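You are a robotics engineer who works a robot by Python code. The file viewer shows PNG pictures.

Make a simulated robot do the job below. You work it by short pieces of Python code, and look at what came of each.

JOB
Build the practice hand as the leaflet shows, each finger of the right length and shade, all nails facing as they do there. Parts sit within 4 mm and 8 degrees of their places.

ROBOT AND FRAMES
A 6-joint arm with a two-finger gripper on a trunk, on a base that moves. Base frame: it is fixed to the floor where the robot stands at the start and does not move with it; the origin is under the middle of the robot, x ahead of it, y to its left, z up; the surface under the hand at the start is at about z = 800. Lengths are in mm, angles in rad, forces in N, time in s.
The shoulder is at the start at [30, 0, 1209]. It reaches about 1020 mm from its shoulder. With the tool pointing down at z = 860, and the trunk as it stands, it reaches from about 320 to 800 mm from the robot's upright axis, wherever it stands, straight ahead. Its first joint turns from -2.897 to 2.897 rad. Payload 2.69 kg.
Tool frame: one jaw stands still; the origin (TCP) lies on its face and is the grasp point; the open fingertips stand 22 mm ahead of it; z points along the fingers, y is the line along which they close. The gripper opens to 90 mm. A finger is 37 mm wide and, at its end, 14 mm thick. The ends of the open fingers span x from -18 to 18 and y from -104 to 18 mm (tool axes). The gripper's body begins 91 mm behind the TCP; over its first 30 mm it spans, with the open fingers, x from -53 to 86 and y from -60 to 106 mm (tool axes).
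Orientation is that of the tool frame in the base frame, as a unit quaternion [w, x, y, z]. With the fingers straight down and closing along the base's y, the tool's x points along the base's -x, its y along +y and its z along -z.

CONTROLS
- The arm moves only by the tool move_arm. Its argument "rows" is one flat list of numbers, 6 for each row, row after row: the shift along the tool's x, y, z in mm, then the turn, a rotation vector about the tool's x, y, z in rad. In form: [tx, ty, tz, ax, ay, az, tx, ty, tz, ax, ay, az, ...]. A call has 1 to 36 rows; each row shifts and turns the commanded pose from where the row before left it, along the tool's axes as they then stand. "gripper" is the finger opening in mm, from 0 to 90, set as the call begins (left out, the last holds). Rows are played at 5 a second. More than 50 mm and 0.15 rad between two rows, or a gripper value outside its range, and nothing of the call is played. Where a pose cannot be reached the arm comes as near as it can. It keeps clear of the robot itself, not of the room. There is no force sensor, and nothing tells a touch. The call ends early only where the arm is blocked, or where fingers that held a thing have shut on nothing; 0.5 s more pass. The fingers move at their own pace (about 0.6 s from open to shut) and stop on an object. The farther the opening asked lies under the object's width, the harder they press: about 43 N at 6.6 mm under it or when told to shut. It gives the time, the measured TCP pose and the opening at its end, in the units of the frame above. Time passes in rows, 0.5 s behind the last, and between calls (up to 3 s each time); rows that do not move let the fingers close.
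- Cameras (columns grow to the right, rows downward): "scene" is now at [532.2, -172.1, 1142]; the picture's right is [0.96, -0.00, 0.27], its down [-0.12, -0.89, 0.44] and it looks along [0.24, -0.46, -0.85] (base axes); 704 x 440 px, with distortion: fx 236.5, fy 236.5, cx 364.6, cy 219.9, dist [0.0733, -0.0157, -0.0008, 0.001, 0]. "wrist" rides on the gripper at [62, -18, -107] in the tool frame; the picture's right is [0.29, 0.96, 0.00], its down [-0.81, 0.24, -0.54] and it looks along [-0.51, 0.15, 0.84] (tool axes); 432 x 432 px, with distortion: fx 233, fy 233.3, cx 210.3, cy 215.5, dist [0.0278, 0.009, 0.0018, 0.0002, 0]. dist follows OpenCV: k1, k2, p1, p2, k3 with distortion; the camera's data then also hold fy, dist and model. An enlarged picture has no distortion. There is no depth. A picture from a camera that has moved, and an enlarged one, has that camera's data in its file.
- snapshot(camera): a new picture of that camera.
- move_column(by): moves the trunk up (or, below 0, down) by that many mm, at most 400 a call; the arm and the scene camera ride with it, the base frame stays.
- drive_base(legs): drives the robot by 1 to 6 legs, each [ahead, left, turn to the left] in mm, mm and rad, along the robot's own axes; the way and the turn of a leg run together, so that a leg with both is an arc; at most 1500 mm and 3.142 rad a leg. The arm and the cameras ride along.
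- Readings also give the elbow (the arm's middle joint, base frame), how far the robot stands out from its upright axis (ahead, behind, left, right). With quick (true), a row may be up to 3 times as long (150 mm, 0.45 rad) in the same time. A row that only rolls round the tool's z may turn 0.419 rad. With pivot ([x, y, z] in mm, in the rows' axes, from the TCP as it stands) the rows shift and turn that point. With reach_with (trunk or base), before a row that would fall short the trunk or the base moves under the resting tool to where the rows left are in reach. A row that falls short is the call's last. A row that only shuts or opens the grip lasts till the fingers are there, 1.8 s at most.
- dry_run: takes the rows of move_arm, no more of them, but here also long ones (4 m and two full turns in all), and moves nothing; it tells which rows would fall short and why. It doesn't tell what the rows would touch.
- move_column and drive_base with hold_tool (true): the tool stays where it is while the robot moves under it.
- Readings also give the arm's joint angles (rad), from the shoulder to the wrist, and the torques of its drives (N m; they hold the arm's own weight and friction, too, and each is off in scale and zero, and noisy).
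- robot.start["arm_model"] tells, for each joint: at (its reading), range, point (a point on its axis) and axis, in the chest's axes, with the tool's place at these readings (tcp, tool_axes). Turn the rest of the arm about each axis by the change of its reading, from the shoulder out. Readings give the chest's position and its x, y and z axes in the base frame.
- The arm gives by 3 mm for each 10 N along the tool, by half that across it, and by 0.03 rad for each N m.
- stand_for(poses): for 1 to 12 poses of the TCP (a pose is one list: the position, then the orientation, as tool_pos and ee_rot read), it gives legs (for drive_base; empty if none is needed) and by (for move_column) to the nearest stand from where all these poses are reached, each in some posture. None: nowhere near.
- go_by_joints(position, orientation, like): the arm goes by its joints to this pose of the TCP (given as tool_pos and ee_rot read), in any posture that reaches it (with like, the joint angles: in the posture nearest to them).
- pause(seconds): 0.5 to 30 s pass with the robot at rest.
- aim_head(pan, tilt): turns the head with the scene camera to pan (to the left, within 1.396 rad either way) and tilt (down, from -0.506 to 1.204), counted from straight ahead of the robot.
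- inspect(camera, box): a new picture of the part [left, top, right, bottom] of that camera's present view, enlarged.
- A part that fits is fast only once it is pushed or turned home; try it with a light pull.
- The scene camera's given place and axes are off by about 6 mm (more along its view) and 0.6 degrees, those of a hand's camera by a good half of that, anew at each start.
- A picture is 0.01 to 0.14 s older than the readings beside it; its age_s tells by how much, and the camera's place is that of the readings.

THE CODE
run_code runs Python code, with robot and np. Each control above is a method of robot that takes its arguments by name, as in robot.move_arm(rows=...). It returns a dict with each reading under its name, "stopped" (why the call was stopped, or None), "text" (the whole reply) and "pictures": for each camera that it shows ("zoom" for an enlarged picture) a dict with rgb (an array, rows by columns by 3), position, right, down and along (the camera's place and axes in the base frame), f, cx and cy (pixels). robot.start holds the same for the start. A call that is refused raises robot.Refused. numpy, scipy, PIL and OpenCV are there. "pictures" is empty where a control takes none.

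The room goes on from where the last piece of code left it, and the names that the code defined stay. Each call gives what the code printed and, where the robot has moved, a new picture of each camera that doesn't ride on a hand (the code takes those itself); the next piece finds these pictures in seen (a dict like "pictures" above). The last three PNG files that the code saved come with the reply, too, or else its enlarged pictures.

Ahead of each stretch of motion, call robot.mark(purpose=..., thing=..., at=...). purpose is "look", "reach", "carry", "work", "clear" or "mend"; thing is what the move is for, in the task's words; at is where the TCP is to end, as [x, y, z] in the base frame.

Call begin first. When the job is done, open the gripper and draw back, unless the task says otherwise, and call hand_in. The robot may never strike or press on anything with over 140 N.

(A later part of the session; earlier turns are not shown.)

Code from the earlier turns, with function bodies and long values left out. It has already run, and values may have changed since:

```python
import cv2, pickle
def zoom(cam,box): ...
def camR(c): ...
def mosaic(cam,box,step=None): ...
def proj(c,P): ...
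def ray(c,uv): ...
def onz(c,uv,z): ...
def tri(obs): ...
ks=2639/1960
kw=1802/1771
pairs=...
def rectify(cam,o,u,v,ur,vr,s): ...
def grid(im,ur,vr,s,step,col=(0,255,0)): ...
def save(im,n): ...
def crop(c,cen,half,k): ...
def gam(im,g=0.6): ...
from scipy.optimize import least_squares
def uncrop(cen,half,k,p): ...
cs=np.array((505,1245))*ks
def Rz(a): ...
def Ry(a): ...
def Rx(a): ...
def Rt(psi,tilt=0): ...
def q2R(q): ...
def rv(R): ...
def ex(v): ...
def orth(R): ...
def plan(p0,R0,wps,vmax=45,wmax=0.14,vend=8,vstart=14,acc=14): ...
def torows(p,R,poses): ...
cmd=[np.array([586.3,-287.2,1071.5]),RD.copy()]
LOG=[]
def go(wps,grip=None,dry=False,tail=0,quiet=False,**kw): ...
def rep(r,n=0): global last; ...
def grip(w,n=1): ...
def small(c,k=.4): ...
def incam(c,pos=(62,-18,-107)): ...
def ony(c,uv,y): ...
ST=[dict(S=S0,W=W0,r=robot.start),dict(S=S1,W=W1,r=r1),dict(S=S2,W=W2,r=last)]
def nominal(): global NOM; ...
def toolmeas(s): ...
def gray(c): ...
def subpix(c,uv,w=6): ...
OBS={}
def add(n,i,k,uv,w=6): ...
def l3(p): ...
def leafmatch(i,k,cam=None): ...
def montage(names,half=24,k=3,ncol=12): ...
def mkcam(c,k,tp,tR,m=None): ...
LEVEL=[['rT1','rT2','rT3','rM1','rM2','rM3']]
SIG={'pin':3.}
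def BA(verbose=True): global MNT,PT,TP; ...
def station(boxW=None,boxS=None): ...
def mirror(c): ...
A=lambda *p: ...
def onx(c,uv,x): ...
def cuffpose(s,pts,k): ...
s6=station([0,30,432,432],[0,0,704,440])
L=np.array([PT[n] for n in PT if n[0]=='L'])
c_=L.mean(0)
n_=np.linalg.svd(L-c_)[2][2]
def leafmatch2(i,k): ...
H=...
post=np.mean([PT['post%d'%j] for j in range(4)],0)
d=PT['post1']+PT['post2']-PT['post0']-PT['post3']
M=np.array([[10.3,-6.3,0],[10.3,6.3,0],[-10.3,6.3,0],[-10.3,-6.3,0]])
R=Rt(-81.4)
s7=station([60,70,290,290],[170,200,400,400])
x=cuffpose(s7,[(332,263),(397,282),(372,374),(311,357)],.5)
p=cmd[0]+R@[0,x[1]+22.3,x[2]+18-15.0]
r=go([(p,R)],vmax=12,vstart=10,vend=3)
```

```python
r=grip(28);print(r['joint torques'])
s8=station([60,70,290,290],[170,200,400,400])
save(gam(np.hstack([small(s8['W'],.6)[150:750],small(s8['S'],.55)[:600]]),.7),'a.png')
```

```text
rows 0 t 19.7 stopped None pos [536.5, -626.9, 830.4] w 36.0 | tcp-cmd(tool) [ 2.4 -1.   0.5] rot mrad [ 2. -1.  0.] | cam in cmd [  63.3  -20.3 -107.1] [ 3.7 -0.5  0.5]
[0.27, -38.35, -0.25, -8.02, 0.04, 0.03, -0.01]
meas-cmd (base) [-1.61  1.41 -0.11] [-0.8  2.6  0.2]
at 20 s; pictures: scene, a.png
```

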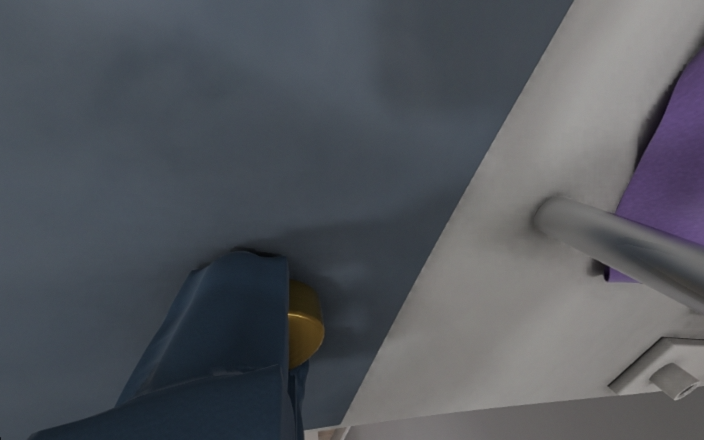

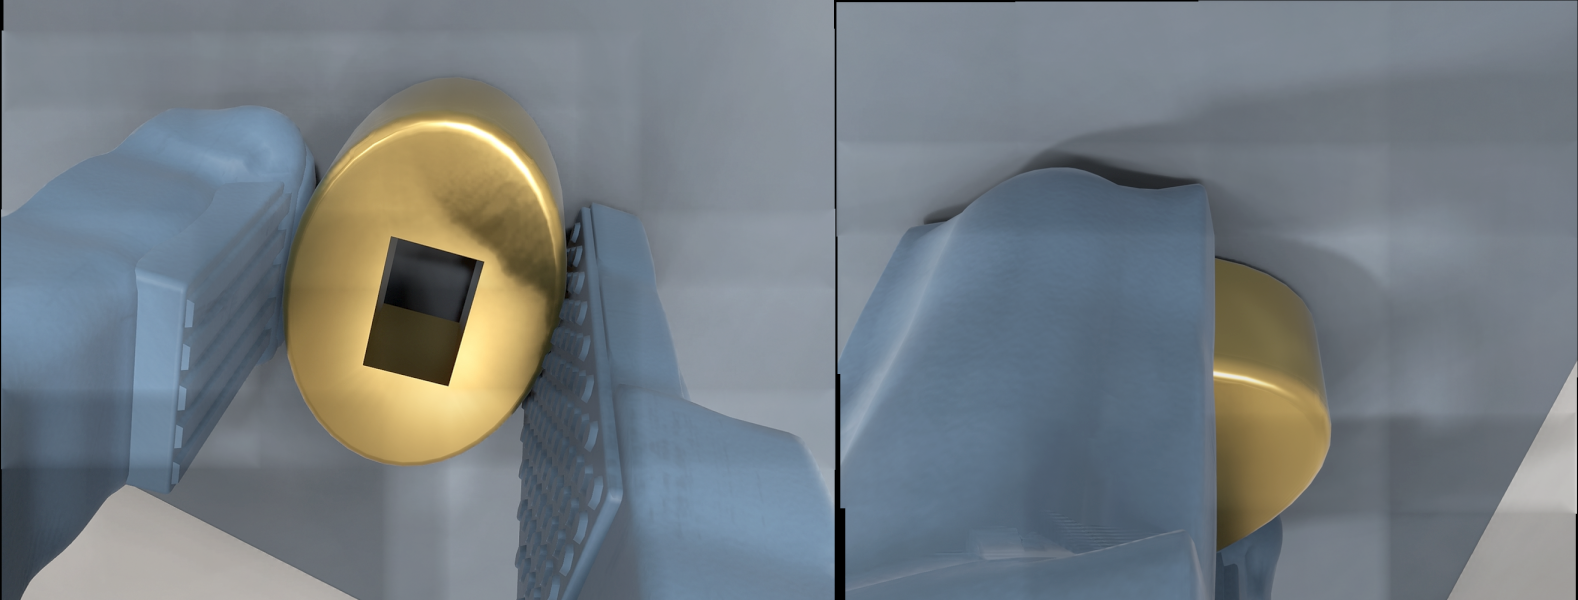

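```python
xc=cuffpose(s8,[(391,386),(485,412),(449,536),(362,514)],.6)
robot.mark(purpose='carry',thing='cuff ring onto the post of the stand',at=[603.,-468.,847.])
r=go([(cmd[0]+[0,0,25],R)],vmax=14,vstart=10,vend=10)
s9=station([110,110,250,250])
def cufftrack(s,x):
    uv=proj(s['Wt'],x[:3]+M@ex(x[3:]).T)
    return cuffpose(s,[subpix(s['W'],u,14) for u in uv],1)
x=cufftrack(s9,xc)
save(small(s9['W'],.6),'a.png')
```

```text
tool [  0.371 -18.58   -3.212  -0.001  -0.003   0.002] 0.1672149840098882 base [ 517.826 -630.145  834.044]
rows 3 t 20.7 stopped None pos [536.7, -626.5, 857.1] w 36.0 | tcp-cmd(tool) [ 2.8 -0.7 -1.2] rot mrad [ 4. -1.  0.] | cam in cmd [  64.1  -18.1 -106.5] [ 3.8 -1.8  1. ]
meas-cmd (base) [-0.61  2.07  0.65] [-1.1  3.8  0.1]
tool [  0.462 -18.525  -3.41    0.001  -0.002   0.002] 0.15901677750957788 base [ 518.866 -629.389  860.019]
at 21 s; pictures: scene, a.png
```

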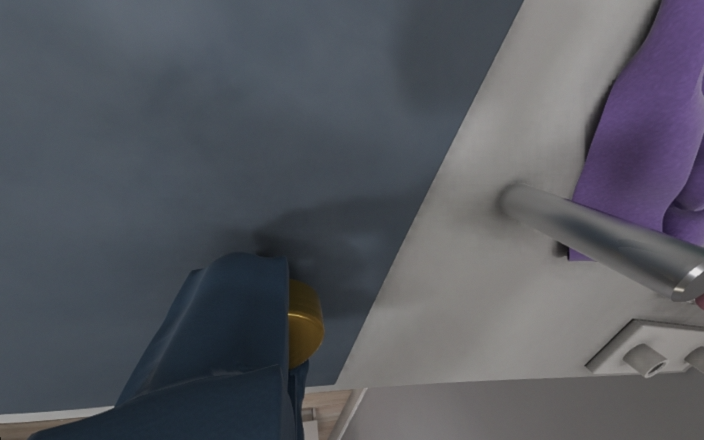

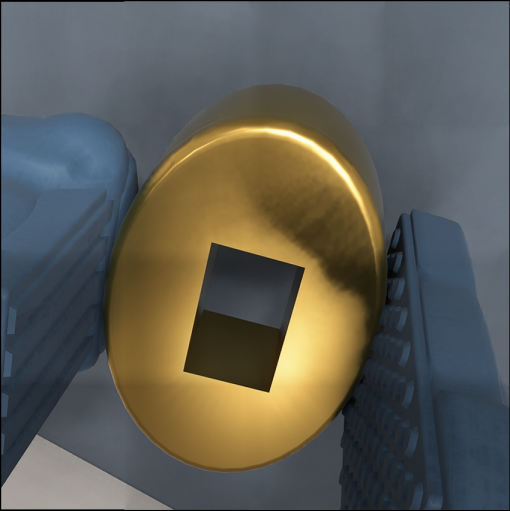

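```python
xc=x;post=np.array([608.75,-485.9,877.]);PSI=17.55
OFF=np.array([-1.6,1.3,0.3])
R2=Rt(PSI+0.1)
p=post+[0,0,6]-R2@(xc[:3]+[0,0,18])-OFF;print(p)
go([(np.r_[cmd[0][:2]+[22,50],922],Rt(-48),60),(p+[0,0,14],R2,25),(p,R2)])
s10=station([100,50,290,260],[170,130,400,330])
x=cufftrack(s10,xc)
def draw(c,pts,im=None,k=1,col=(0,255,0),closed=True):
    uv=proj(c,pts)*k+(k-1)/2
    cv2.polylines(im,[np.round(uv*16).astype(np.int32)],closed,col,1,cv2.LINE_AA,4);return im
def rect(a,b,z=0): return np.array([[a,-b,z],[a,b,z],[-a,b,z],[-a,-b,z]],float)
ims=[]
for k in('Wc','Sc'):
    im=gam(small(s10[k],.6),.7)
    for P_ in (rect(8.5,4.5),rect(10,6,46)): draw(s10[k],post+P_@R2.T,im,.6)
    ims.append(im[:700])
save(np.hstack(ims),'a.png')
```

```text
[ 605.173 -469.407  897.29 ]
rows 16 t 24.4 stopped None pos [604.2, -469.0, 899.7] w 36.0 | tcp-cmd(tool) [ 0.8  0.7 -2.4] rot mrad [-5.  3. -1.] | cam in cmd [  62.2  -19.1 -109.2] [-3.8  2.4 -0.5]
meas-cmd (base) [-0.74  0.41  2.16] [3.  4.7 1.8]
tool [ -2.416 -18.827   1.956  -0.052  -0.109  -0.027] 2.9832664765483514 base [ 612.464 -486.185  897.408]
at 24 s; pictures: scene, a.png
```

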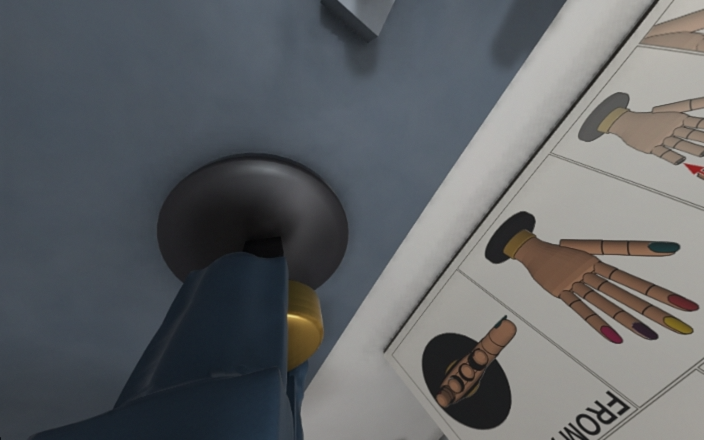

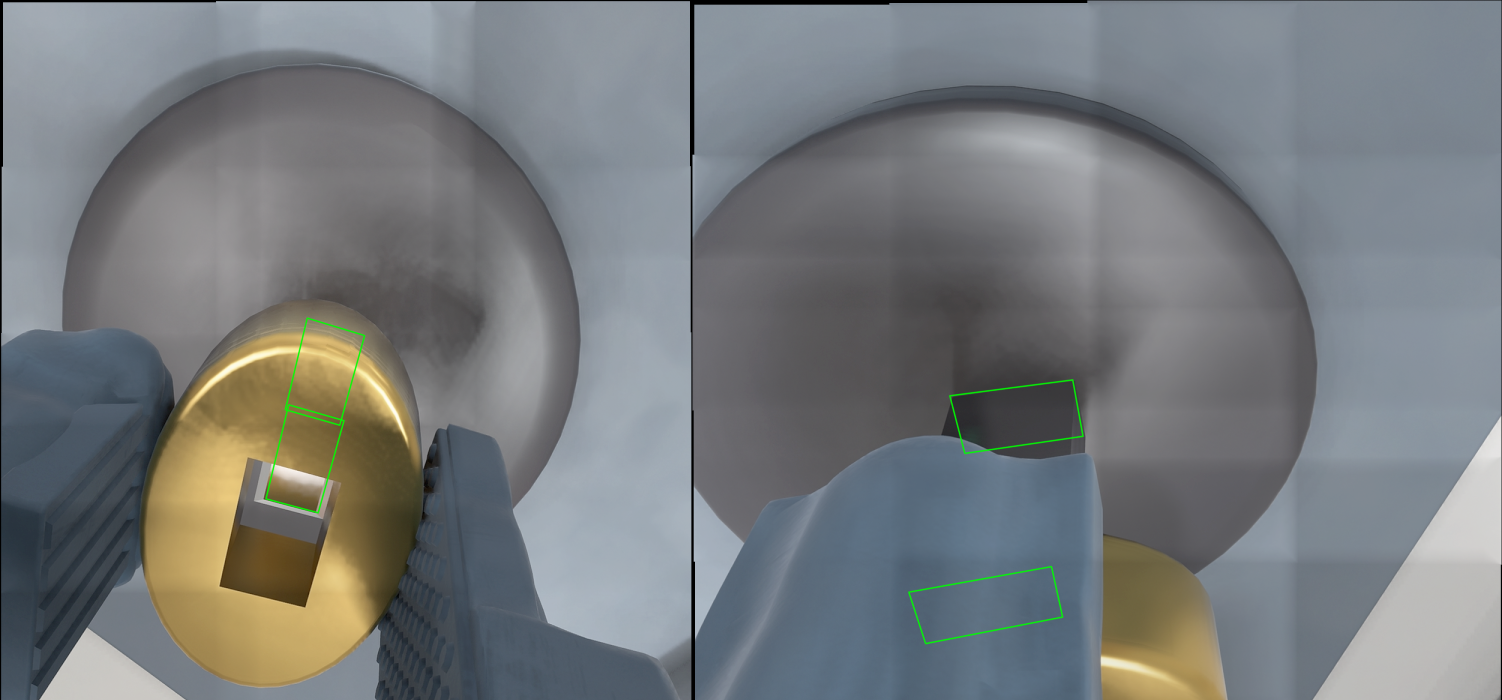

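```python
print(proj(s10['Wt'],xc[:3]+M@ex(xc[3:]).T)*.6)
tp=s10['tp'];cb=tp[0]+tp[1]@(xc[:3]+[0,0,18]);print(cb-post)
p=cmd[0]-np.r_[(cb-post)[:2],0];p[2]=885
r=go([(p+[0,0,8],R2,1),(p,R2)],vmax=5,vstart=5,vend=5);print(r['joint torques'])
if r['tool_pos'][2]<888.5:
    p[2]=844.6
    r=go([(p,R2)],vmax=14,vstart=8,vend=4);print(r['joint torques'])
s11=station([100,90,290,260],[170,200,400,400])
save(gam(np.hstack([small(s11['W'],.5)[:500],small(s11['S'],.45)[:500]]),.7),'a.png')
```

```text
[[247.487 457.008]
 [341.009 482.771]
 [304.824 607.534]
 [218.814 586.036]]
[ 0.821 -0.836  7.786]
rows 3 t 25.2 stopped None pos [603.3, -467.2, 891.0] w 36.0 | tcp-cmd(tool) [ 0.6  1.6 -6. ] rot mrad [ 6. -1. -1.] | cam in cmd [  62.1  -17.1 -112.2] [ 7.5  0.3 -0.2]
[-0.86, -28.97, -0.29, -3.71, 0.23, 0.31, 0.09]
meas-cmd (base) [-0.7   1.19  5.5 ] [-6.1 -1.4  1.3]
at 25 s; pictures: scene, a.png
```

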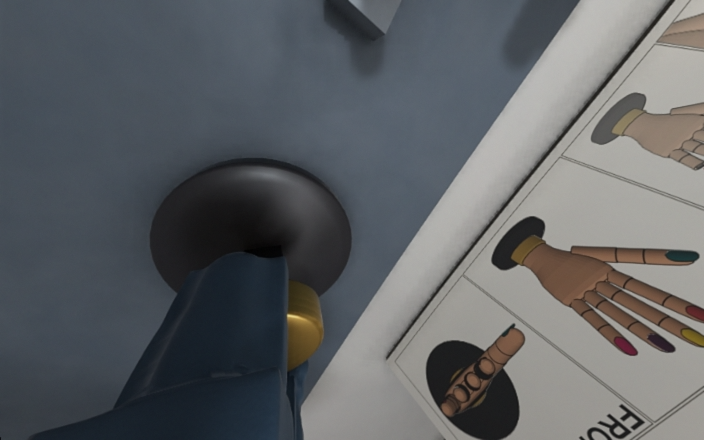

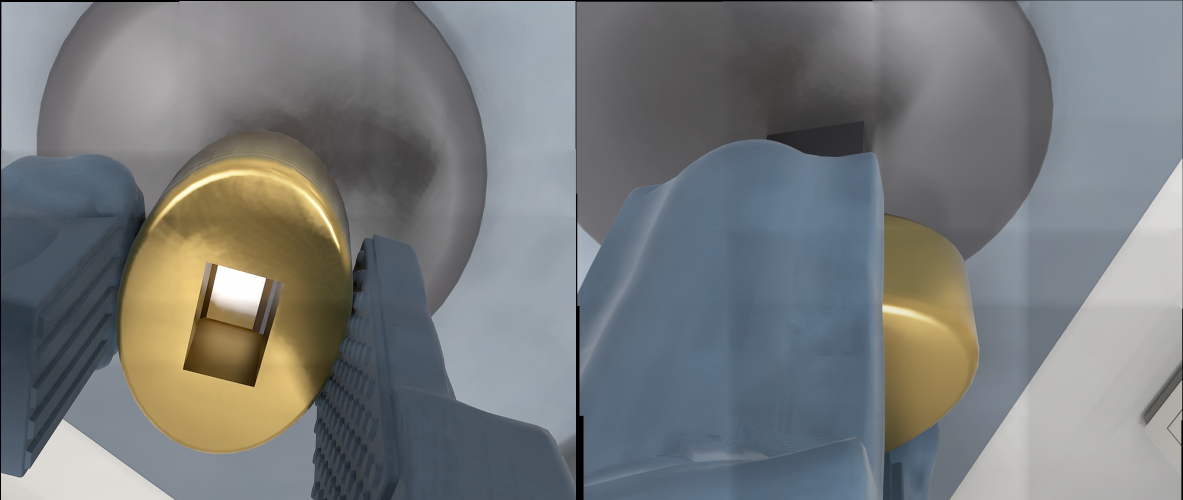

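```python
tp=s11['tp'];print('post in tool',tp[1].T@(post-tp[0]),'hole bottom',xc[:3]+[0,0,18])
ur=(-12+xc[1],12+xc[1]);vr=(-22,8)
im=grid(gam(rectify(s11['Wt'],[0,0,14.3],[0,1,0],[1,0,0],ur,vr,25),.7),ur,vr,25,2)
im2=gam(crop(s11['Sc'],proj(s11['Sc'],post+R2@[0,6,46])[0],125,3),.5)
o=proj(s11['Sc'],post+R2@[0,6,46])[0].astype(int)-125
for q in proj(s11['Sc'],post+rect(10,6,46)@R2.T): cv2.circle(im2,tuple(np.round((q-o)*3).astype(int)),2,(0,255,0),-1)
save(np.hstack([im[:750],im2]),'a.png')
```

```text
post in tool [  0.781 -19.106  13.619] hole bottom [  0.462 -18.525  14.59 ]
at 25 s; pictures: a.png
```

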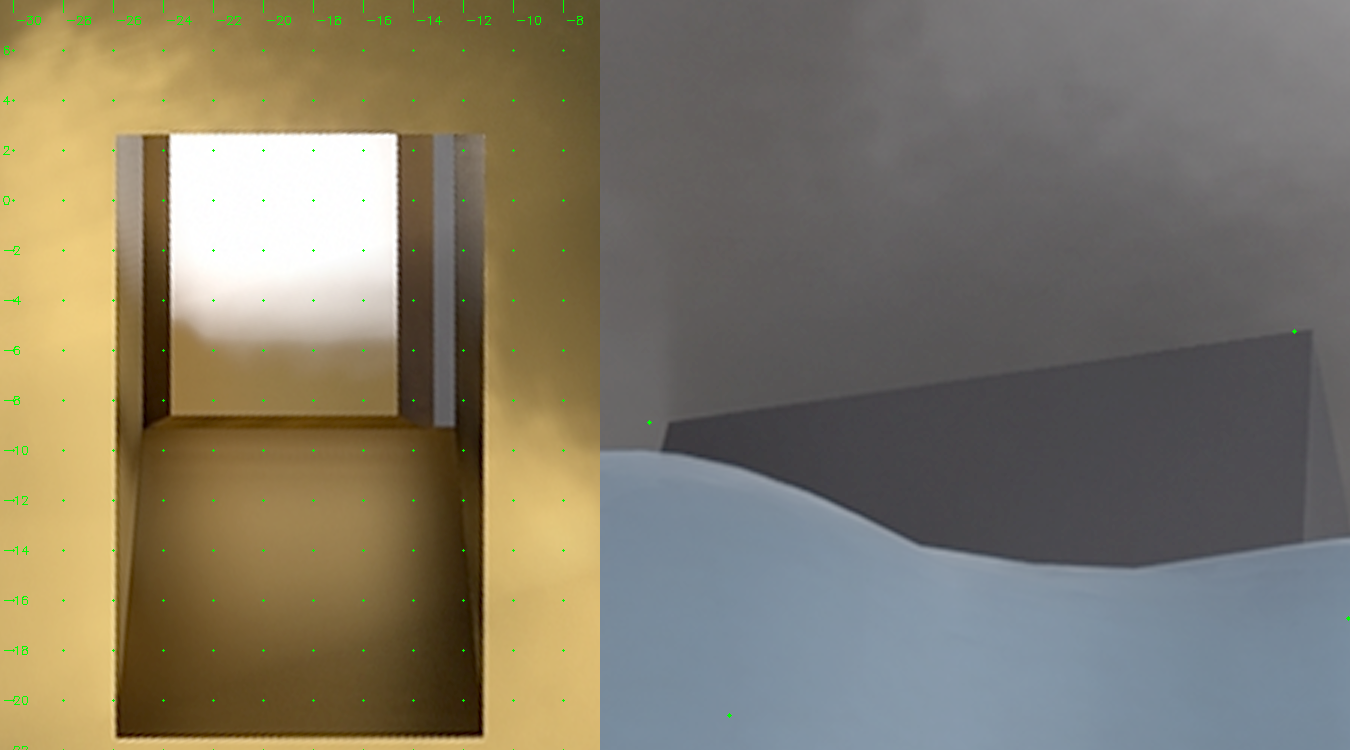

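```python
p=cmd[0]+R2@[-0.9,-1.0,0]
r=go([(p,R2)],tail=1);print(r['joint torques'])
if r['tool_pos'][2]<888.2:
    p[2]=844.6
    r=go([(p,R2)],vmax=14,vstart=8,vend=4);print(r['joint torques'])
s11=station([100,90,290,260],[170,200,400,400])
save(gam(np.hstack([small(s11['W'],.5)[:500],small(s11['S'],.45)[:500]]),.7),'a.png')
```

```text
rows 1 t 25.8 stopped None pos [603.1, -468.0, 884.3] w 36.0 | tcp-cmd(tool) [1.9 1.9 0.7] rot mrad [-5.  5. -3.] | cam in cmd [  62.6  -17.3 -107.6] [-4.7  3.6 -0.7]
[-0.63, -36.11, -0.24, -6.55, 0.56, 0.53, 0.0]
rows 5 t 27.1 stopped None pos [603.8, -467.7, 847.0] w 36.0 | tcp-cmd(tool) [ 1.2  2.  -2.4] rot mrad [-5.  3. -1.] | cam in cmd [  62.4  -17.  -109.6] [-1.6  0.4 -0.8]
[-0.1, -31.54, -0.63, -4.66, 0.23, 0.36, 0.01]
meas-cmd (base) [-1.35  1.75  2.36] [1.9 3.1 1.9]
at 27 s; pictures: scene, a.png
```

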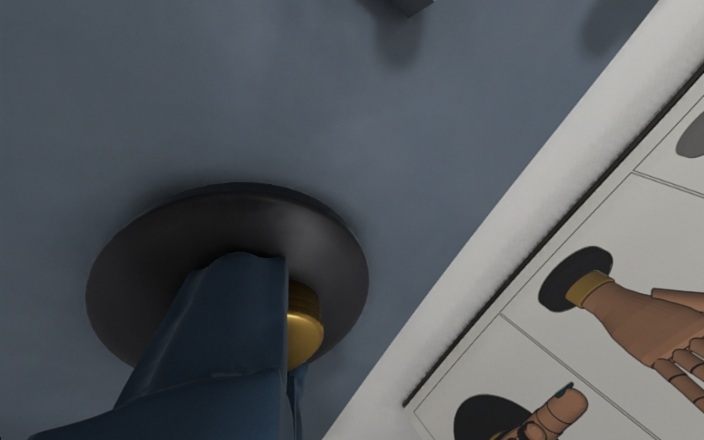

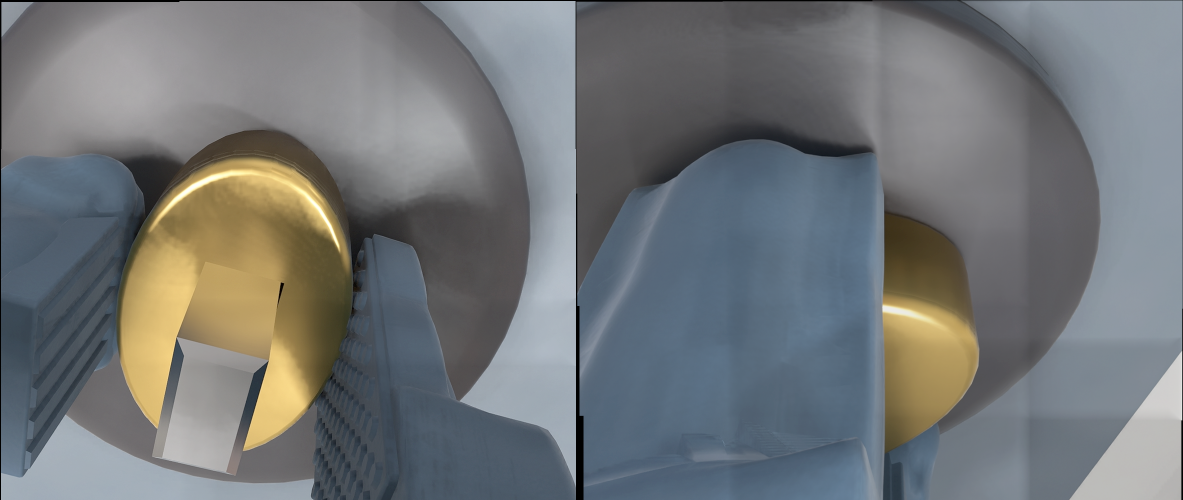

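```python
def postz(s):
    uv=np.array([subpix(s['W'],A(*p_)/.5,3) for p_ in [(184,355),(253,372),(228,472),(165,458)]])
    sol=least_squares(lambda x:(proj(s['Wt'],x[:3]+rect(8.5,4.5)@ex([0,0,x[3]]).T)-uv).ravel(),[0,-19,-30,0]);print(sol.x,np.abs(sol.fun).max())
    print(onx(s['Wt'],subpix(s['W'],A(175,337)/.5,3),10.46),onx(s['Wt'],subpix(s['W'],A(269,361)/.5,3),10.46),onx(s['Wt'],subpix(s['W'],A(284,283)/.5,3),10.76))
postz(s11)
p=cmd[0]-[0,0,4.5]
robot.mark(purpose='work',thing='press the cuff ring home',at=p.tolist())
r=go([(p,R2)]);print(r['joint torques'])
s12=station([100,90,290,260]);postz(s12)
save(small(s12['W'],.4),'a.png')
```

```text
[  1.128 -18.66  -29.817  -0.02 ] 1.4243221227056893
[ 10.46  -24.977 -27.24 ] [ 10.46  -12.761 -27.24 ] [ 10.76  -12.248  -3.373]
rows 1 t 27.6 stopped None pos [603.8, -467.7, 846.9] w 36.0 | tcp-cmd(tool) [ 1.2  2.  -6.8] rot mrad [-2.  2. -1.] | cam in cmd [  62.5  -16.8 -114. ] [-0.1 -0.5 -0.6]
[-0.55, -25.49, 0.02, -3.55, 0.11, -0.21, 0.14]
meas-cmd (base) [-1.32  1.77  6.8 ] [0.5 1.5 1.8]
[  1.5   -18.717 -30.399  -0.025] 1.3411555083657731
[ 10.46  -24.997 -27.403] [ 10.46  -12.795 -27.359] [ 10.76  -12.219  -3.413]
at 28 s; pictures: scene, a.png
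```

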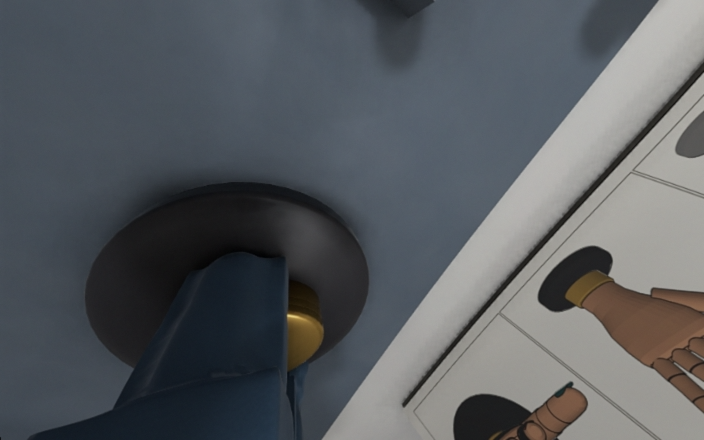

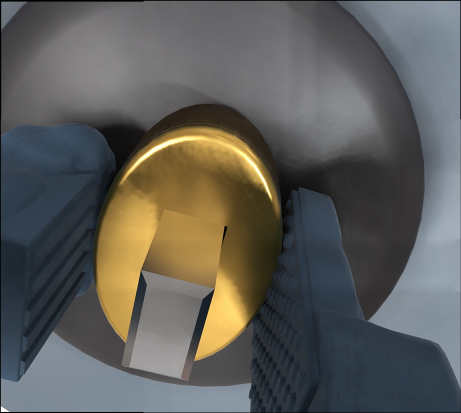

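```python
from scipy.ndimage import map_coordinates, gaussian_filter1d
def hull(uv):
    idx=cv2.convexHull(uv.astype(np.float32),returnPoints=False,clockwise=False)[:,0];h=uv[idx]
    e=np.roll(h,-1,0)-h;L=np.linalg.norm(e,axis=1);ok=L>1e-6;h,e,L=h[ok],e[ok],L[ok]
    n=np.stack([e[:,1],-e[:,0]],1)/L[:,None]
    if ((h-h.mean(0))*n).sum()<0:n=-n
    return h,e,L,n
def sdist(uv,q):
    h,e,L,n=hull(uv);return (q@n.T-(h*n).sum(1)).max(1)
def edgepts(c,uv,w,mode,step=3,thr=2.0):
    h,e,L,n=hull(uv);cs_=np.r_[0,np.cumsum(L)];s=np.arange(step/2,cs_[-1],max(step,cs_[-1]/150));j=np.searchsorted(cs_,s)-1
    t=s-cs_[j];q=h[j]+e[j]*(t/L[j])[:,None];N=n[j]
    if len(h)<=8:
        ok=(t>2.5)&(L[j]-t>2.5);q,N=q[ok],N[ok]
    o=np.arange(-w-3,w+3.01,.5);G=q[:,None]+o[None,:,None]*N[:,None]
    H_,W_=c['rgb'].shape[:2]
    ok=(G[...,0].min(1)>2)&(G[...,0].max(1)<W_-3)&(G[...,1].min(1)>2)&(G[...,1].max(1)<H_-3);q,N,G=q[ok],N[ok],G[ok]
    if not len(q):return q
    x0,y0=G.reshape(-1,2).min(0).astype(int)-2;x1,y1=G.reshape(-1,2).max(0).astype(int)+3
    sub=c['rgb'][y0:y1,x0:x1].astype(np.float32);T=np.stack([-N[:,1],N[:,0]],1)
    I=np.mean([np.stack([map_coordinates(sub[...,k],[G[...,1]+d*T[:,None,1]-y0,G[...,0]+d*T[:,None,0]-x0],order=1,mode='nearest') for k in range(3)],-1) for d in(-1,0,1)],0)
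    D=gaussian_filter1d(I,1.5,axis=1,order=1)*2
    sk=(I[...,0]-I[...,2])/(I[...,0]+I[...,2]+10)
    if mode=='any': g=np.linalg.norm(D,axis=2)/1.7
    elif mode=='dark': g=D.mean(2)
    elif mode=='skin': g=np.linalg.norm(D,axis=2)/1.7*(np.roll(sk,6,1)>0.1)*(np.roll(sk,-6,1)>0.1)
    elif mode=='sil': g=np.linalg.norm(D,axis=2)/1.7*(np.roll(sk,6,1)>0.1)*(np.roll(sk,-6,1)<0.07)
    g=g[:,5:-5];o=o[5:-5];k=g[:,1:-1].argmax(1)+1;r_=np.arange(len(k));m=g[r_,k];a,b=g[r_,k-1],g[r_,k+1]
    ok=(m>thr)&(m>=a)&(m>=b);d=o[k]+0.25*(a-b)/np.minimum(a-2*m+b,-1e-6)
    out=(q+N*d[:,None])[ok]
    if 'keep' in c and len(out): out=out[c['keep'](out)]
    return out
def fit(model,x0,cams,prior=None,ws=(8,4,2.5,2),ret=False):
    x=np.array(x0,float);x00=x.copy()
    for w in ws:
        E=[]
        for j,sh in enumerate(model(x)):
            for ci,c in enumerate(cams):
                if len(sh)>2 and sh[2] is not None and ci not in sh[2]:continue
                q=edgepts(c,proj(c,sh[0]),w,sh[1])
                if len(sh)>3 and len(q): q=q[sh[3](c,q)]
                if len(q):E.append((j,ci,q))
        def f(x):
            m=model(x);r=[sdist(proj(cams[ci],m[j][0]),q) for j,ci,q in E]
            r=np.concatenate(r);s_=max(w/4,.5);r=np.sign(r)*s_*np.sqrt(np.log1p((r/s_)**2))
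            return np.r_[r,(x-x00)/np.array(prior)] if prior is not None else r
        sol=least_squares(lambda d:f(x+d),np.zeros(len(x)),method='trf',diff_step=None,jac='2-point',max_nfev=30);x=x+sol.x
    global FE;FE=E
    m=model(x);r=np.concatenate([sdist(proj(cams[ci],m[j][0]),q) for j,ci,q in E])
    return x,(len(r),round(float(np.median(abs(r))),2))
def show(shapes,cams,size=300,E=None,g=.8,pad=1.25):
    T=[]
    for ci,c in enumerate(cams):
        uv=np.vstack([proj(c,s[0]) for s in shapes]);cen=((uv.min(0)+uv.max(0))/2).astype(int);half=int(np.ptp(uv,axis=0).max()/2*pad)+3;k=size/2/half
        im=cv2.resize(gam(crop(c,cen,half,k),g),(size,size))
        for s in shapes:
            h=hull(proj(c,s[0]))[0];cv2.polylines(im,[np.round((h-cen+half)*k*16).astype(np.int32)],True,(0,255,0),1,cv2.LINE_AA,4)
        T.append(im)
    return np.hstack(T)
th=np.linspace(0,2*np.pi,64,endpoint=False)
def circ(r,z=0,r2=None): return np.stack([r*np.cos(th),(r2 or r)*np.sin(th),z+0*th],1)
def tf(P_,p,R): return np.array(p)+P_@R.T
CA=[ST[0]['Sc'],ST[0]['Wc'],ST[1]['Sc'],ST[1]['Wc']]
P0={k:tri([(CA[0],np.array(a)*ks),(CA[1],np.array(b)*kw)])[0] for k,(a,b) in pairs.items()}
P0['mid1']=tri([(CA[0],A(775,436)*ks),(CA[3],A(784,545)*2)])[0]
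d=PT['rM2']-PT['rM1'];PR=np.degrees(np.arctan2(d[1],d[0]));ZR=PT['rM2'][2];print(PR,ZR)
SEG={};ims=[]
for n,ci in (('mid1',[0,2,3]),('mid2',[0,1,2]),('mid3',[0,1,2]),('mid4',[0,1,2,3]),('mid5',[0,1,2,3])):
    def model(x):
        R=Rt(x[3])@Rx(x[10])@Ry(x[11]);Lz=x[2]-ZR
        return [(tf(rect(x[4],x[5],x[6]),x[:3],R),'dark'),(tf(rect(x[4]+x[7],x[5]+x[7]),x[:3],R),'skin'),(tf(np.vstack([circ(x[8]-.8),circ(x[8]-.23,.23),circ(x[8],.8),circ(x[9],Lz-.8),circ(x[9]-.8,Lz)]),x[:3],R),'sil')]
    r0={'mid2':8.5,'mid4':10.5}.get(n,9)
    cams=[CA[j] for j in ci]
    x,e=fit(model,[*P0[n],PR,5.2,3.7,2,1.2,r0,r0,0,0],cams,ws=(3,2.5,2,2));print(n,x.round(2),e);SEG[n]=x
    ims.append(show(model(x),CA,200))
save(np.vstack(ims),'a.png')
```

```text
77.45535578577447 832.987100775386
mid1 [ 668.14 -182.32  873.19   77.46    4.9     3.89    2.34    0.37    8.85
    8.86   -0.13    0.02] (687, 0.17)
mid2 [ 659.48 -221.3   859.24   77.58    5.29    3.24    1.14    1.      8.79
    8.85   -0.28   -0.  ] (576, 0.21)
mid3 [ 650.83 -260.3   873.13   77.62    5.16    3.25    1.12    1.      8.83
    8.84   -0.23   -0.1 ] (613, 0.19)
mid4 [ 642.18 -299.29  859.18   77.64    4.27    3.23    1.24    0.97   10.25
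   10.38   -0.27   -0.07] (793, 0.18)
mid5 [ 633.51 -338.31  885.07   77.56    4.26    3.24    1.14    0.98    8.84
    8.86   -0.17   -0.12] (904, 0.18)
at 28 s; pictures: a.png
```

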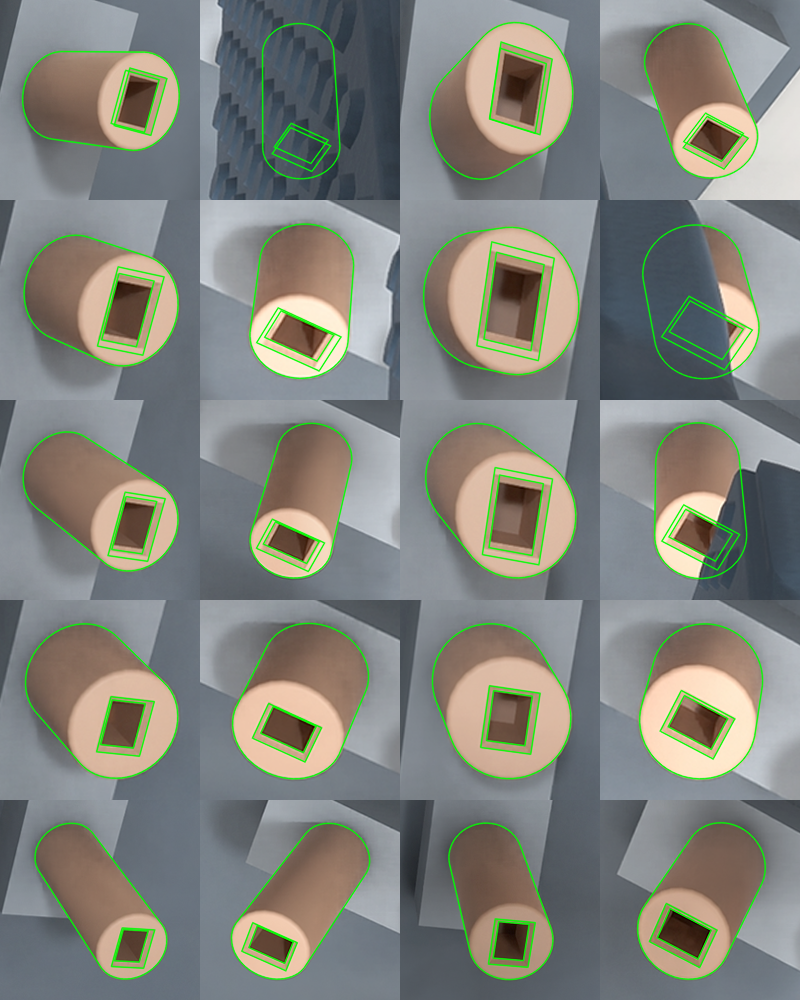

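```python
def sock(p,R,r,L=0):
    out=[(tf(rect(4.26,3.24,1.15),p,R),'dark'),(tf(rect(5.24,4.22),p,R),'skin')]
    if L: out.append((tf(np.vstack([circ(r-.8),circ(r-.23,.23),circ(r,.8),circ(r,L-.8),circ(r-.8,L)]),p,R),'sil'))
    return out
PAL={};ims=[]
for n,ci,t0 in (('thumb',[0,1,2,3],35),('index',[0,1,2,3],6),('middle',[0,1,2],0),('ring',[0,1,2],-4),('little',[0,1,2],-12)):
    def model(x): return sock(x[:3],Rt(x[3],x[4])@Rx(x[6]),x[5],35 if n=='thumb' else 14)
    cams=[CA[j] for j in ci]
    x,e=fit(model,[*(P0[n]+[0,0,.5]),73,t0,10.5 if n=='thumb' else 9.5,0],cams,ws=(4,3,2,2));print(n,x.round(2),e);PAL[n]=x
    ims.append(show(model(x),CA,170))
A1=np.vstack(ims)
ur_=np.array([np.cos(np.radians(PR)),np.sin(np.radians(PR)),0])
cT=(PT['rT2']+PT['rT3'])/2
TIP={};ims=[]
def capsule(r,L,hz):
    return np.vstack([circ(r-.8),circ(r,-.8)]+[circ(r*np.cos(a)+1e-3,-(L-hz)-hz*np.sin(a)) for a in np.linspace(0,np.pi/2,10)])
for j,n in enumerate(['red','purple','pink','teal','yellow']):
    c0=cT+ur_*40*(j-2)
    def model(x): return [(tf(capsule(x[2],x[3],x[4]),[x[0],x[1],ZR],Rt(PR)),'sil')]
    cams=[CA[k] for k in range(4) if not(k==1 and j>2)]+([ST[3]['Wc']] if j==0 else [])
    r0=10.35 if n=='teal' else 8.85
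    x,e=fit(model,[c0[0],c0[1],r0,38,r0],cams,ws=(12,6,3,2));print(n,x.round(2),c0.round(2),e);TIP[n]=x
    ims.append(show(model(x),CA+[ST[3]['Wc']],170,pad=1.5))
save(np.hstack([A1,np.vstack(ims)]),'a.png')
```

```text
thumb [ 715.16 -306.46  890.     72.83   36.29   10.91    0.1 ] (655, 0.26)
index [ 723.42 -280.25  923.98   72.62    6.93    9.49   -0.78] (602, 0.23)
middle [ 730.17 -258.81  926.95   72.56    1.72    9.52   -1.08] (460, 0.21)
ring [ 736.89 -237.36  924.96   72.87   -2.85    9.52   -1.08] (480, 0.19)
little [ 743.73 -215.39  923.02   72.89  -11.11    9.5    -1.01] (533, 0.25)
red [ 545.65 -318.78    8.92   41.83   17.19] [ 545.67 -318.86  832.99] (544, 0.59)
purple [ 554.38 -279.82    8.94   45.99   28.15] [ 554.36 -279.82  832.99] (407, 0.23)
pink [ 563.05 -240.81    8.95   47.02   30.08] [ 563.05 -240.77  832.99] (407, 0.26)
teal [ 571.72 -201.8    10.42   46.28   28.59] [ 571.73 -201.73  832.99] (337, 0.28)
yellow [ 580.4  -162.79    8.93   46.15   28.15] [ 580.42 -162.68  832.99] (346, 0.38)
at 28 s; pictures: a.png
```

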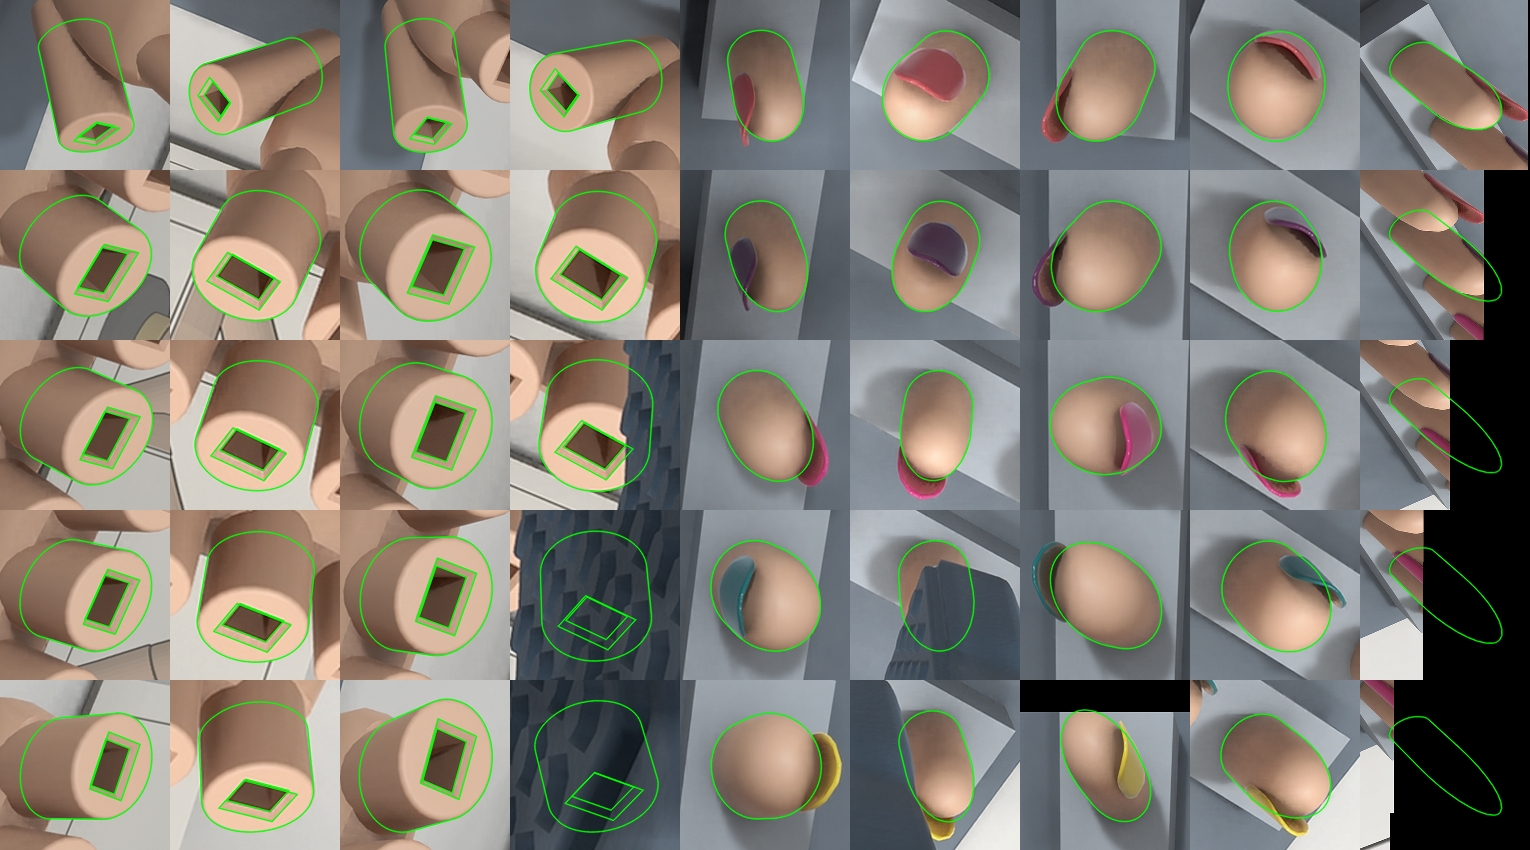

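```python
Q=np.array([PAL[n][:3] for n in PAL]);d=np.linalg.svd((Q-Q.mean(0))[:,:2])[2][0];PP=np.degrees(np.arctan2(abs(d[1]),abs(d[0])));print(PP)
RP=Rt(PP);o=(PAL['middle'][:3]+PAL['ring'][:3])/2;o[2]=815
print((Q-o)@RP)
ur=(-45,45);vr=(-25,30)
a=np.hstack([grid(gam(rectify(c,o,RP[:,0],-RP[:,1],ur,(-30,25),5.5)),ur,(-30,25),5.5,10) for c in CA[:3]])
b=np.hstack([grid(gam(rectify(c,o+RP[:,1]*9.5,RP[:,0],[0,0,1],ur,(65,120),5.5),.8),ur,(65,120),5.5,10) for c in CA[:3]])
def model(x): return [(tf(np.vstack([circ(x[1],-x[4],x[2]),circ(x[1],-8,x[2])]),o+RP@[x[0],x[3],0],RP),'sil')]
x,e=fit(model,[0,26,17,0,0.3],CA[:3],prior=[9,9,9,.01,.05],ws=(14,8,4,2));print(x,e);xw=x
c_=cv2.resize(show(model(x),CA[:3],495),(a.shape[1],495))
save(np.vstack([a,b,c_]),'a.png')
```

```text
72.5774463702673
[[  61.196    0.048  -75.002]
 [  33.72     0.019 -108.984]
 [  11.24    -0.008 -111.952]
 [ -11.24     0.008 -109.964]
 [ -34.245    0.056 -108.017]]
[ 0.138 25.037 16.264  0.     0.273] (235, 0.14)
at 28 s; pictures: a.png
```

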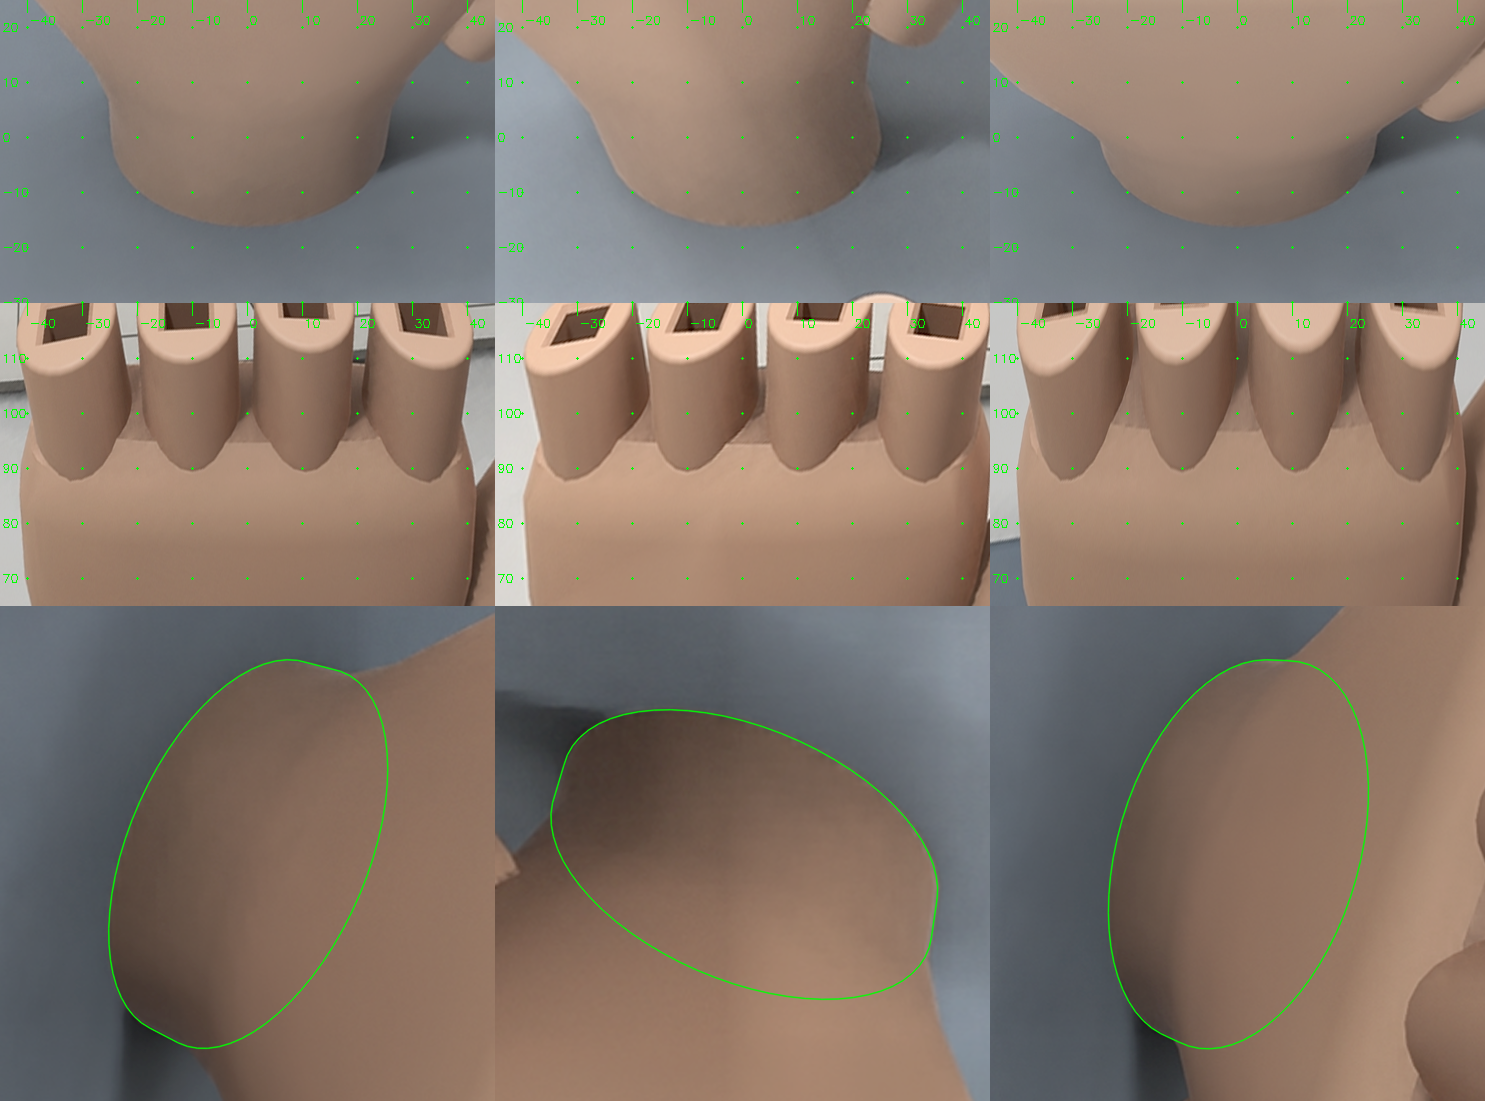

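```python
cmd[0]=cmd[0]+[-1.2,1.2,0.4];cmd[1]=ex(np.array([0.7,3.3,0.5])*1e-3)@cmd[1]
PALM={'thumb':(61.2,-75.0,36.2,10.95),'index':(33.72,-108.98,7,9.5),'middle':(11.24,-111.95,1.8,9.5),'ring':(-11.24,-109.96,-3,9.5),'little':(-34.25,-108.02,-11,9.5)}
o0=o.copy()
p=cmd[0]+R2[:,1]*2.5;p[2]=848
robot.mark(purpose='clear',thing='cuff ring',at=[float(p[0]),float(p[1]),905.])
go([(p,R2)],grip=46,vmax=4,vstart=4,vend=4)
pg=o0+RP@[0,9.5+2.5,-106]
robot.mark(purpose='reach',thing='palm',at=pg.tolist())
go([(np.r_[p[:2],965],R2,55),(pg+[0,0,52],RP,22),(pg+[0,0,30],RP)],grip=46)
s13=station([90,20,290,290],[130,130,440,400])
def palm(p,R,L=True):
    out=[]
    for n,(x,z,t,r) in PALM.items(): out+=sock(p+R@[x,0,z],R@Ry(-t),r,(35 if n=='thumb' else 14)*L)
    return out
def fitpalm(cams,p,R,ws=(10,5,3,2),prior=(5,5,5,30,30,30)):
    x,e=fit(lambda x:palm(p+R@[0,0,-100]+x[:3]+R@ex(x[3:]*1e-3)@[0,0,100],R@ex(x[3:]*1e-3)),np.zeros(6),cams,prior=prior,ws=ws);print('palm shift',x.round(2),e)
    Rn=R@ex(x[3:]*1e-3);return p+R@[0,0,-100]+x[:3]+Rn@[0,0,100],Rn
cams=[s13['Wc'],s13['Sc']]
pp,Rp=fitpalm(cams,o0,RP);tp=s13['tp'];print(tp[1].T@(pp+Rp@[0,0,-106]-tp[0]),1e3*rv(tp[1].T@Rp))
save(show(palm(pp,Rp),cams,650),'a.png')
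```

```text
rows 2 t 28.7 stopped None pos [601.6, -465.5, 847.1] w 46.0 | tcp-cmd(tool) [1.8 0.8 0.9] rot mrad [-5.  3. -1.] | cam in cmd [  62.2  -17.6 -107.4] [-1.9  0.8 -1.6]
rows 13 t 31.6 stopped None pos [719.6, -241.6, 949.9] w 46.0 | tcp-cmd(tool) [-2.   3.2  1.1] rot mrad [-3.  0.  3.] | cam in cmd [  60.   -15.3 -104.5] [-3.4  0.   4.5]
meas-cmd (base) [-2.64  3.   -1.32] [ 0.4  3.1 -3.1]
palm shift [ 0.07  0.76 -0.61 -2.89 16.97 -2.44] (1592, 0.42)
[  1.159 -15.361  29.244] [ 0.181 16.417 -5.502]
at 32 s; pictures: scene, a.png
```

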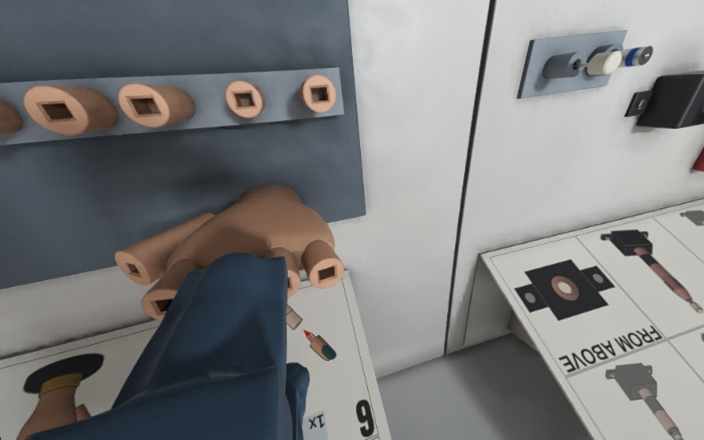

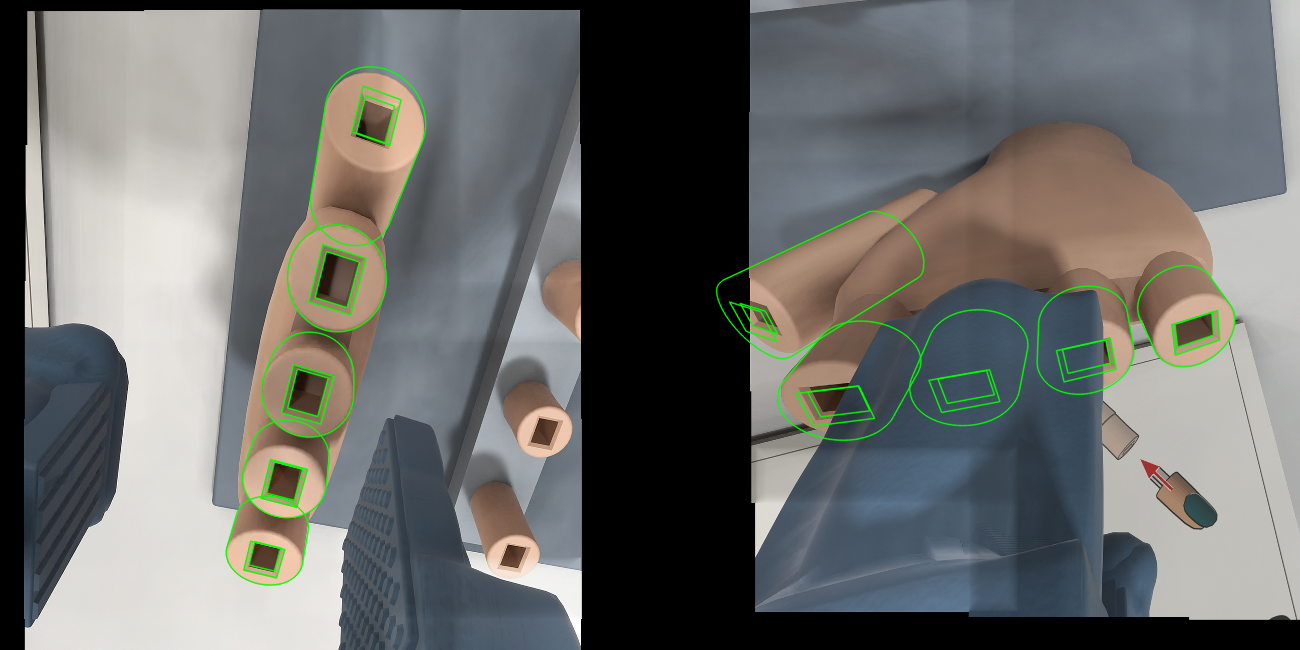

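```python
def fitrigid(shape,cams,p,R,piv=(0,0,0),prior=(5,5,5,30,30,30),ws1=(20,12,6,3),ws2=(3,2,1.5),tag=''):
    piv=np.array(piv,float)
    def pose(x):
        Rn=R@ex(x[3:]*1e-3);return p+R@piv+x[:3]-Rn@piv,Rn
    x=np.zeros(6)
    if ws1: x,e=fit(lambda x:[s for s in shape(*pose(x)) if s[1]=='sil'],x,cams,prior=np.array(prior)*[1,1,1,.2,.2,.2],ws=ws1)
    x,e=fit(lambda x:shape(*pose(x)),x,cams,prior=prior,ws=ws2);print(tag,'shift',x.round(2),e)
    return pose(x)
pp,Rp=fitrigid(palm,cams,o0,RP,(0,0,-100));q=tp[1].T@(pp+Rp@[0,0,-106]-tp[0]);print(q,1e3*rv(tp[1].T@Rp))
save(show(palm(pp,Rp),cams,500),'a.png')
for l in LOG[-4:]:print(l['r']['joint angles'],l['r']['chest position'],l['r']['trunk travel left (down, up)'])
```

```text
shift [ 0.09  0.88 -1.22 -2.26 -0.7  -1.66] (1623, 0.55)
[  1.147 -15.348  29.855] [ 0.788 -1.255 -4.754]
[0.707, 1.108, 0.0, 1.354, 0.0, 0.679, -1.018] [83.3, -49.0, 1207.4] [-277.0, 263.0]
[0.707, 1.112, 0.0, 1.349, 0.0, 0.681, -1.018] [81.9, -47.7, 1207.7] [-277.0, 263.0]
[0.705, 1.101, 0.0, 1.368, 0.0, 0.672, -1.016] [83.7, -47.9, 1207.6] [-277.0, 263.0]
[0.312, 0.906, 0.0, 1.447, 0.0, 0.789, -1.576] [84.5, -46.7, 1207.6] [-277.0, 263.0]
at 32 s; pictures: a.png
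```

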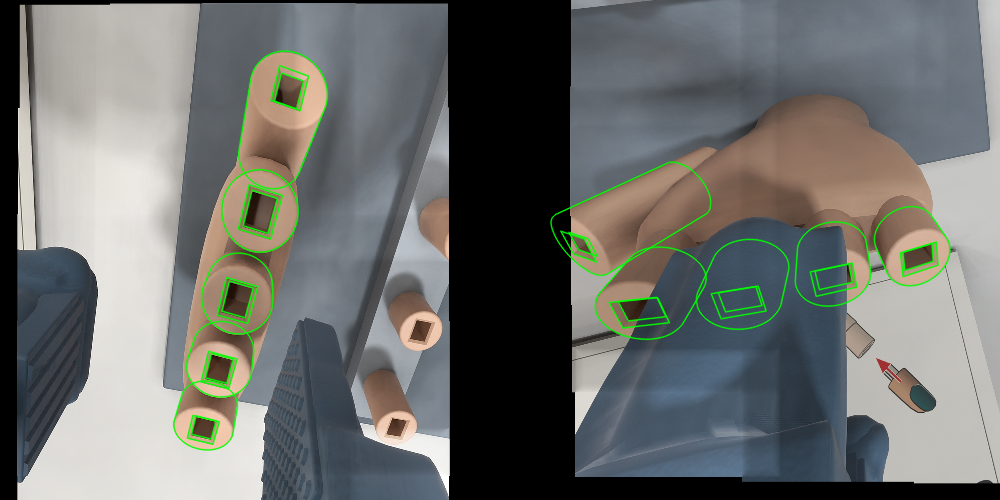

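```python
def sockviews(cam,p,R,names=None,s=11):
    T=[]
    for n,(x,z,t,r) in PALM.items():
        Rs=R@Ry(-t);ps=p+R@[x,0,z];ur=(-13,13)
        im=rectify(cam,ps,Rs[:,1],Rs[:,0],ur,ur,s)
        for a,b in((4.22,5.24),): cv2.rectangle(im,(int((13-a)*s),int((13-b)*s)),(int((13+a)*s),int((13+b)*s)),(0,255,0),1)
        cv2.circle(im,(13*s,13*s),int(r*s),(0,255,0),1);T.append(im)
    return np.hstack(T)
save(np.vstack([sockviews(cams[0],pp,Rp),sockviews(cams[1],pp,Rp),sockviews(CA[2],o0,RP)]),'a.png')
```

```text
at 32 s; pictures: a.png
```

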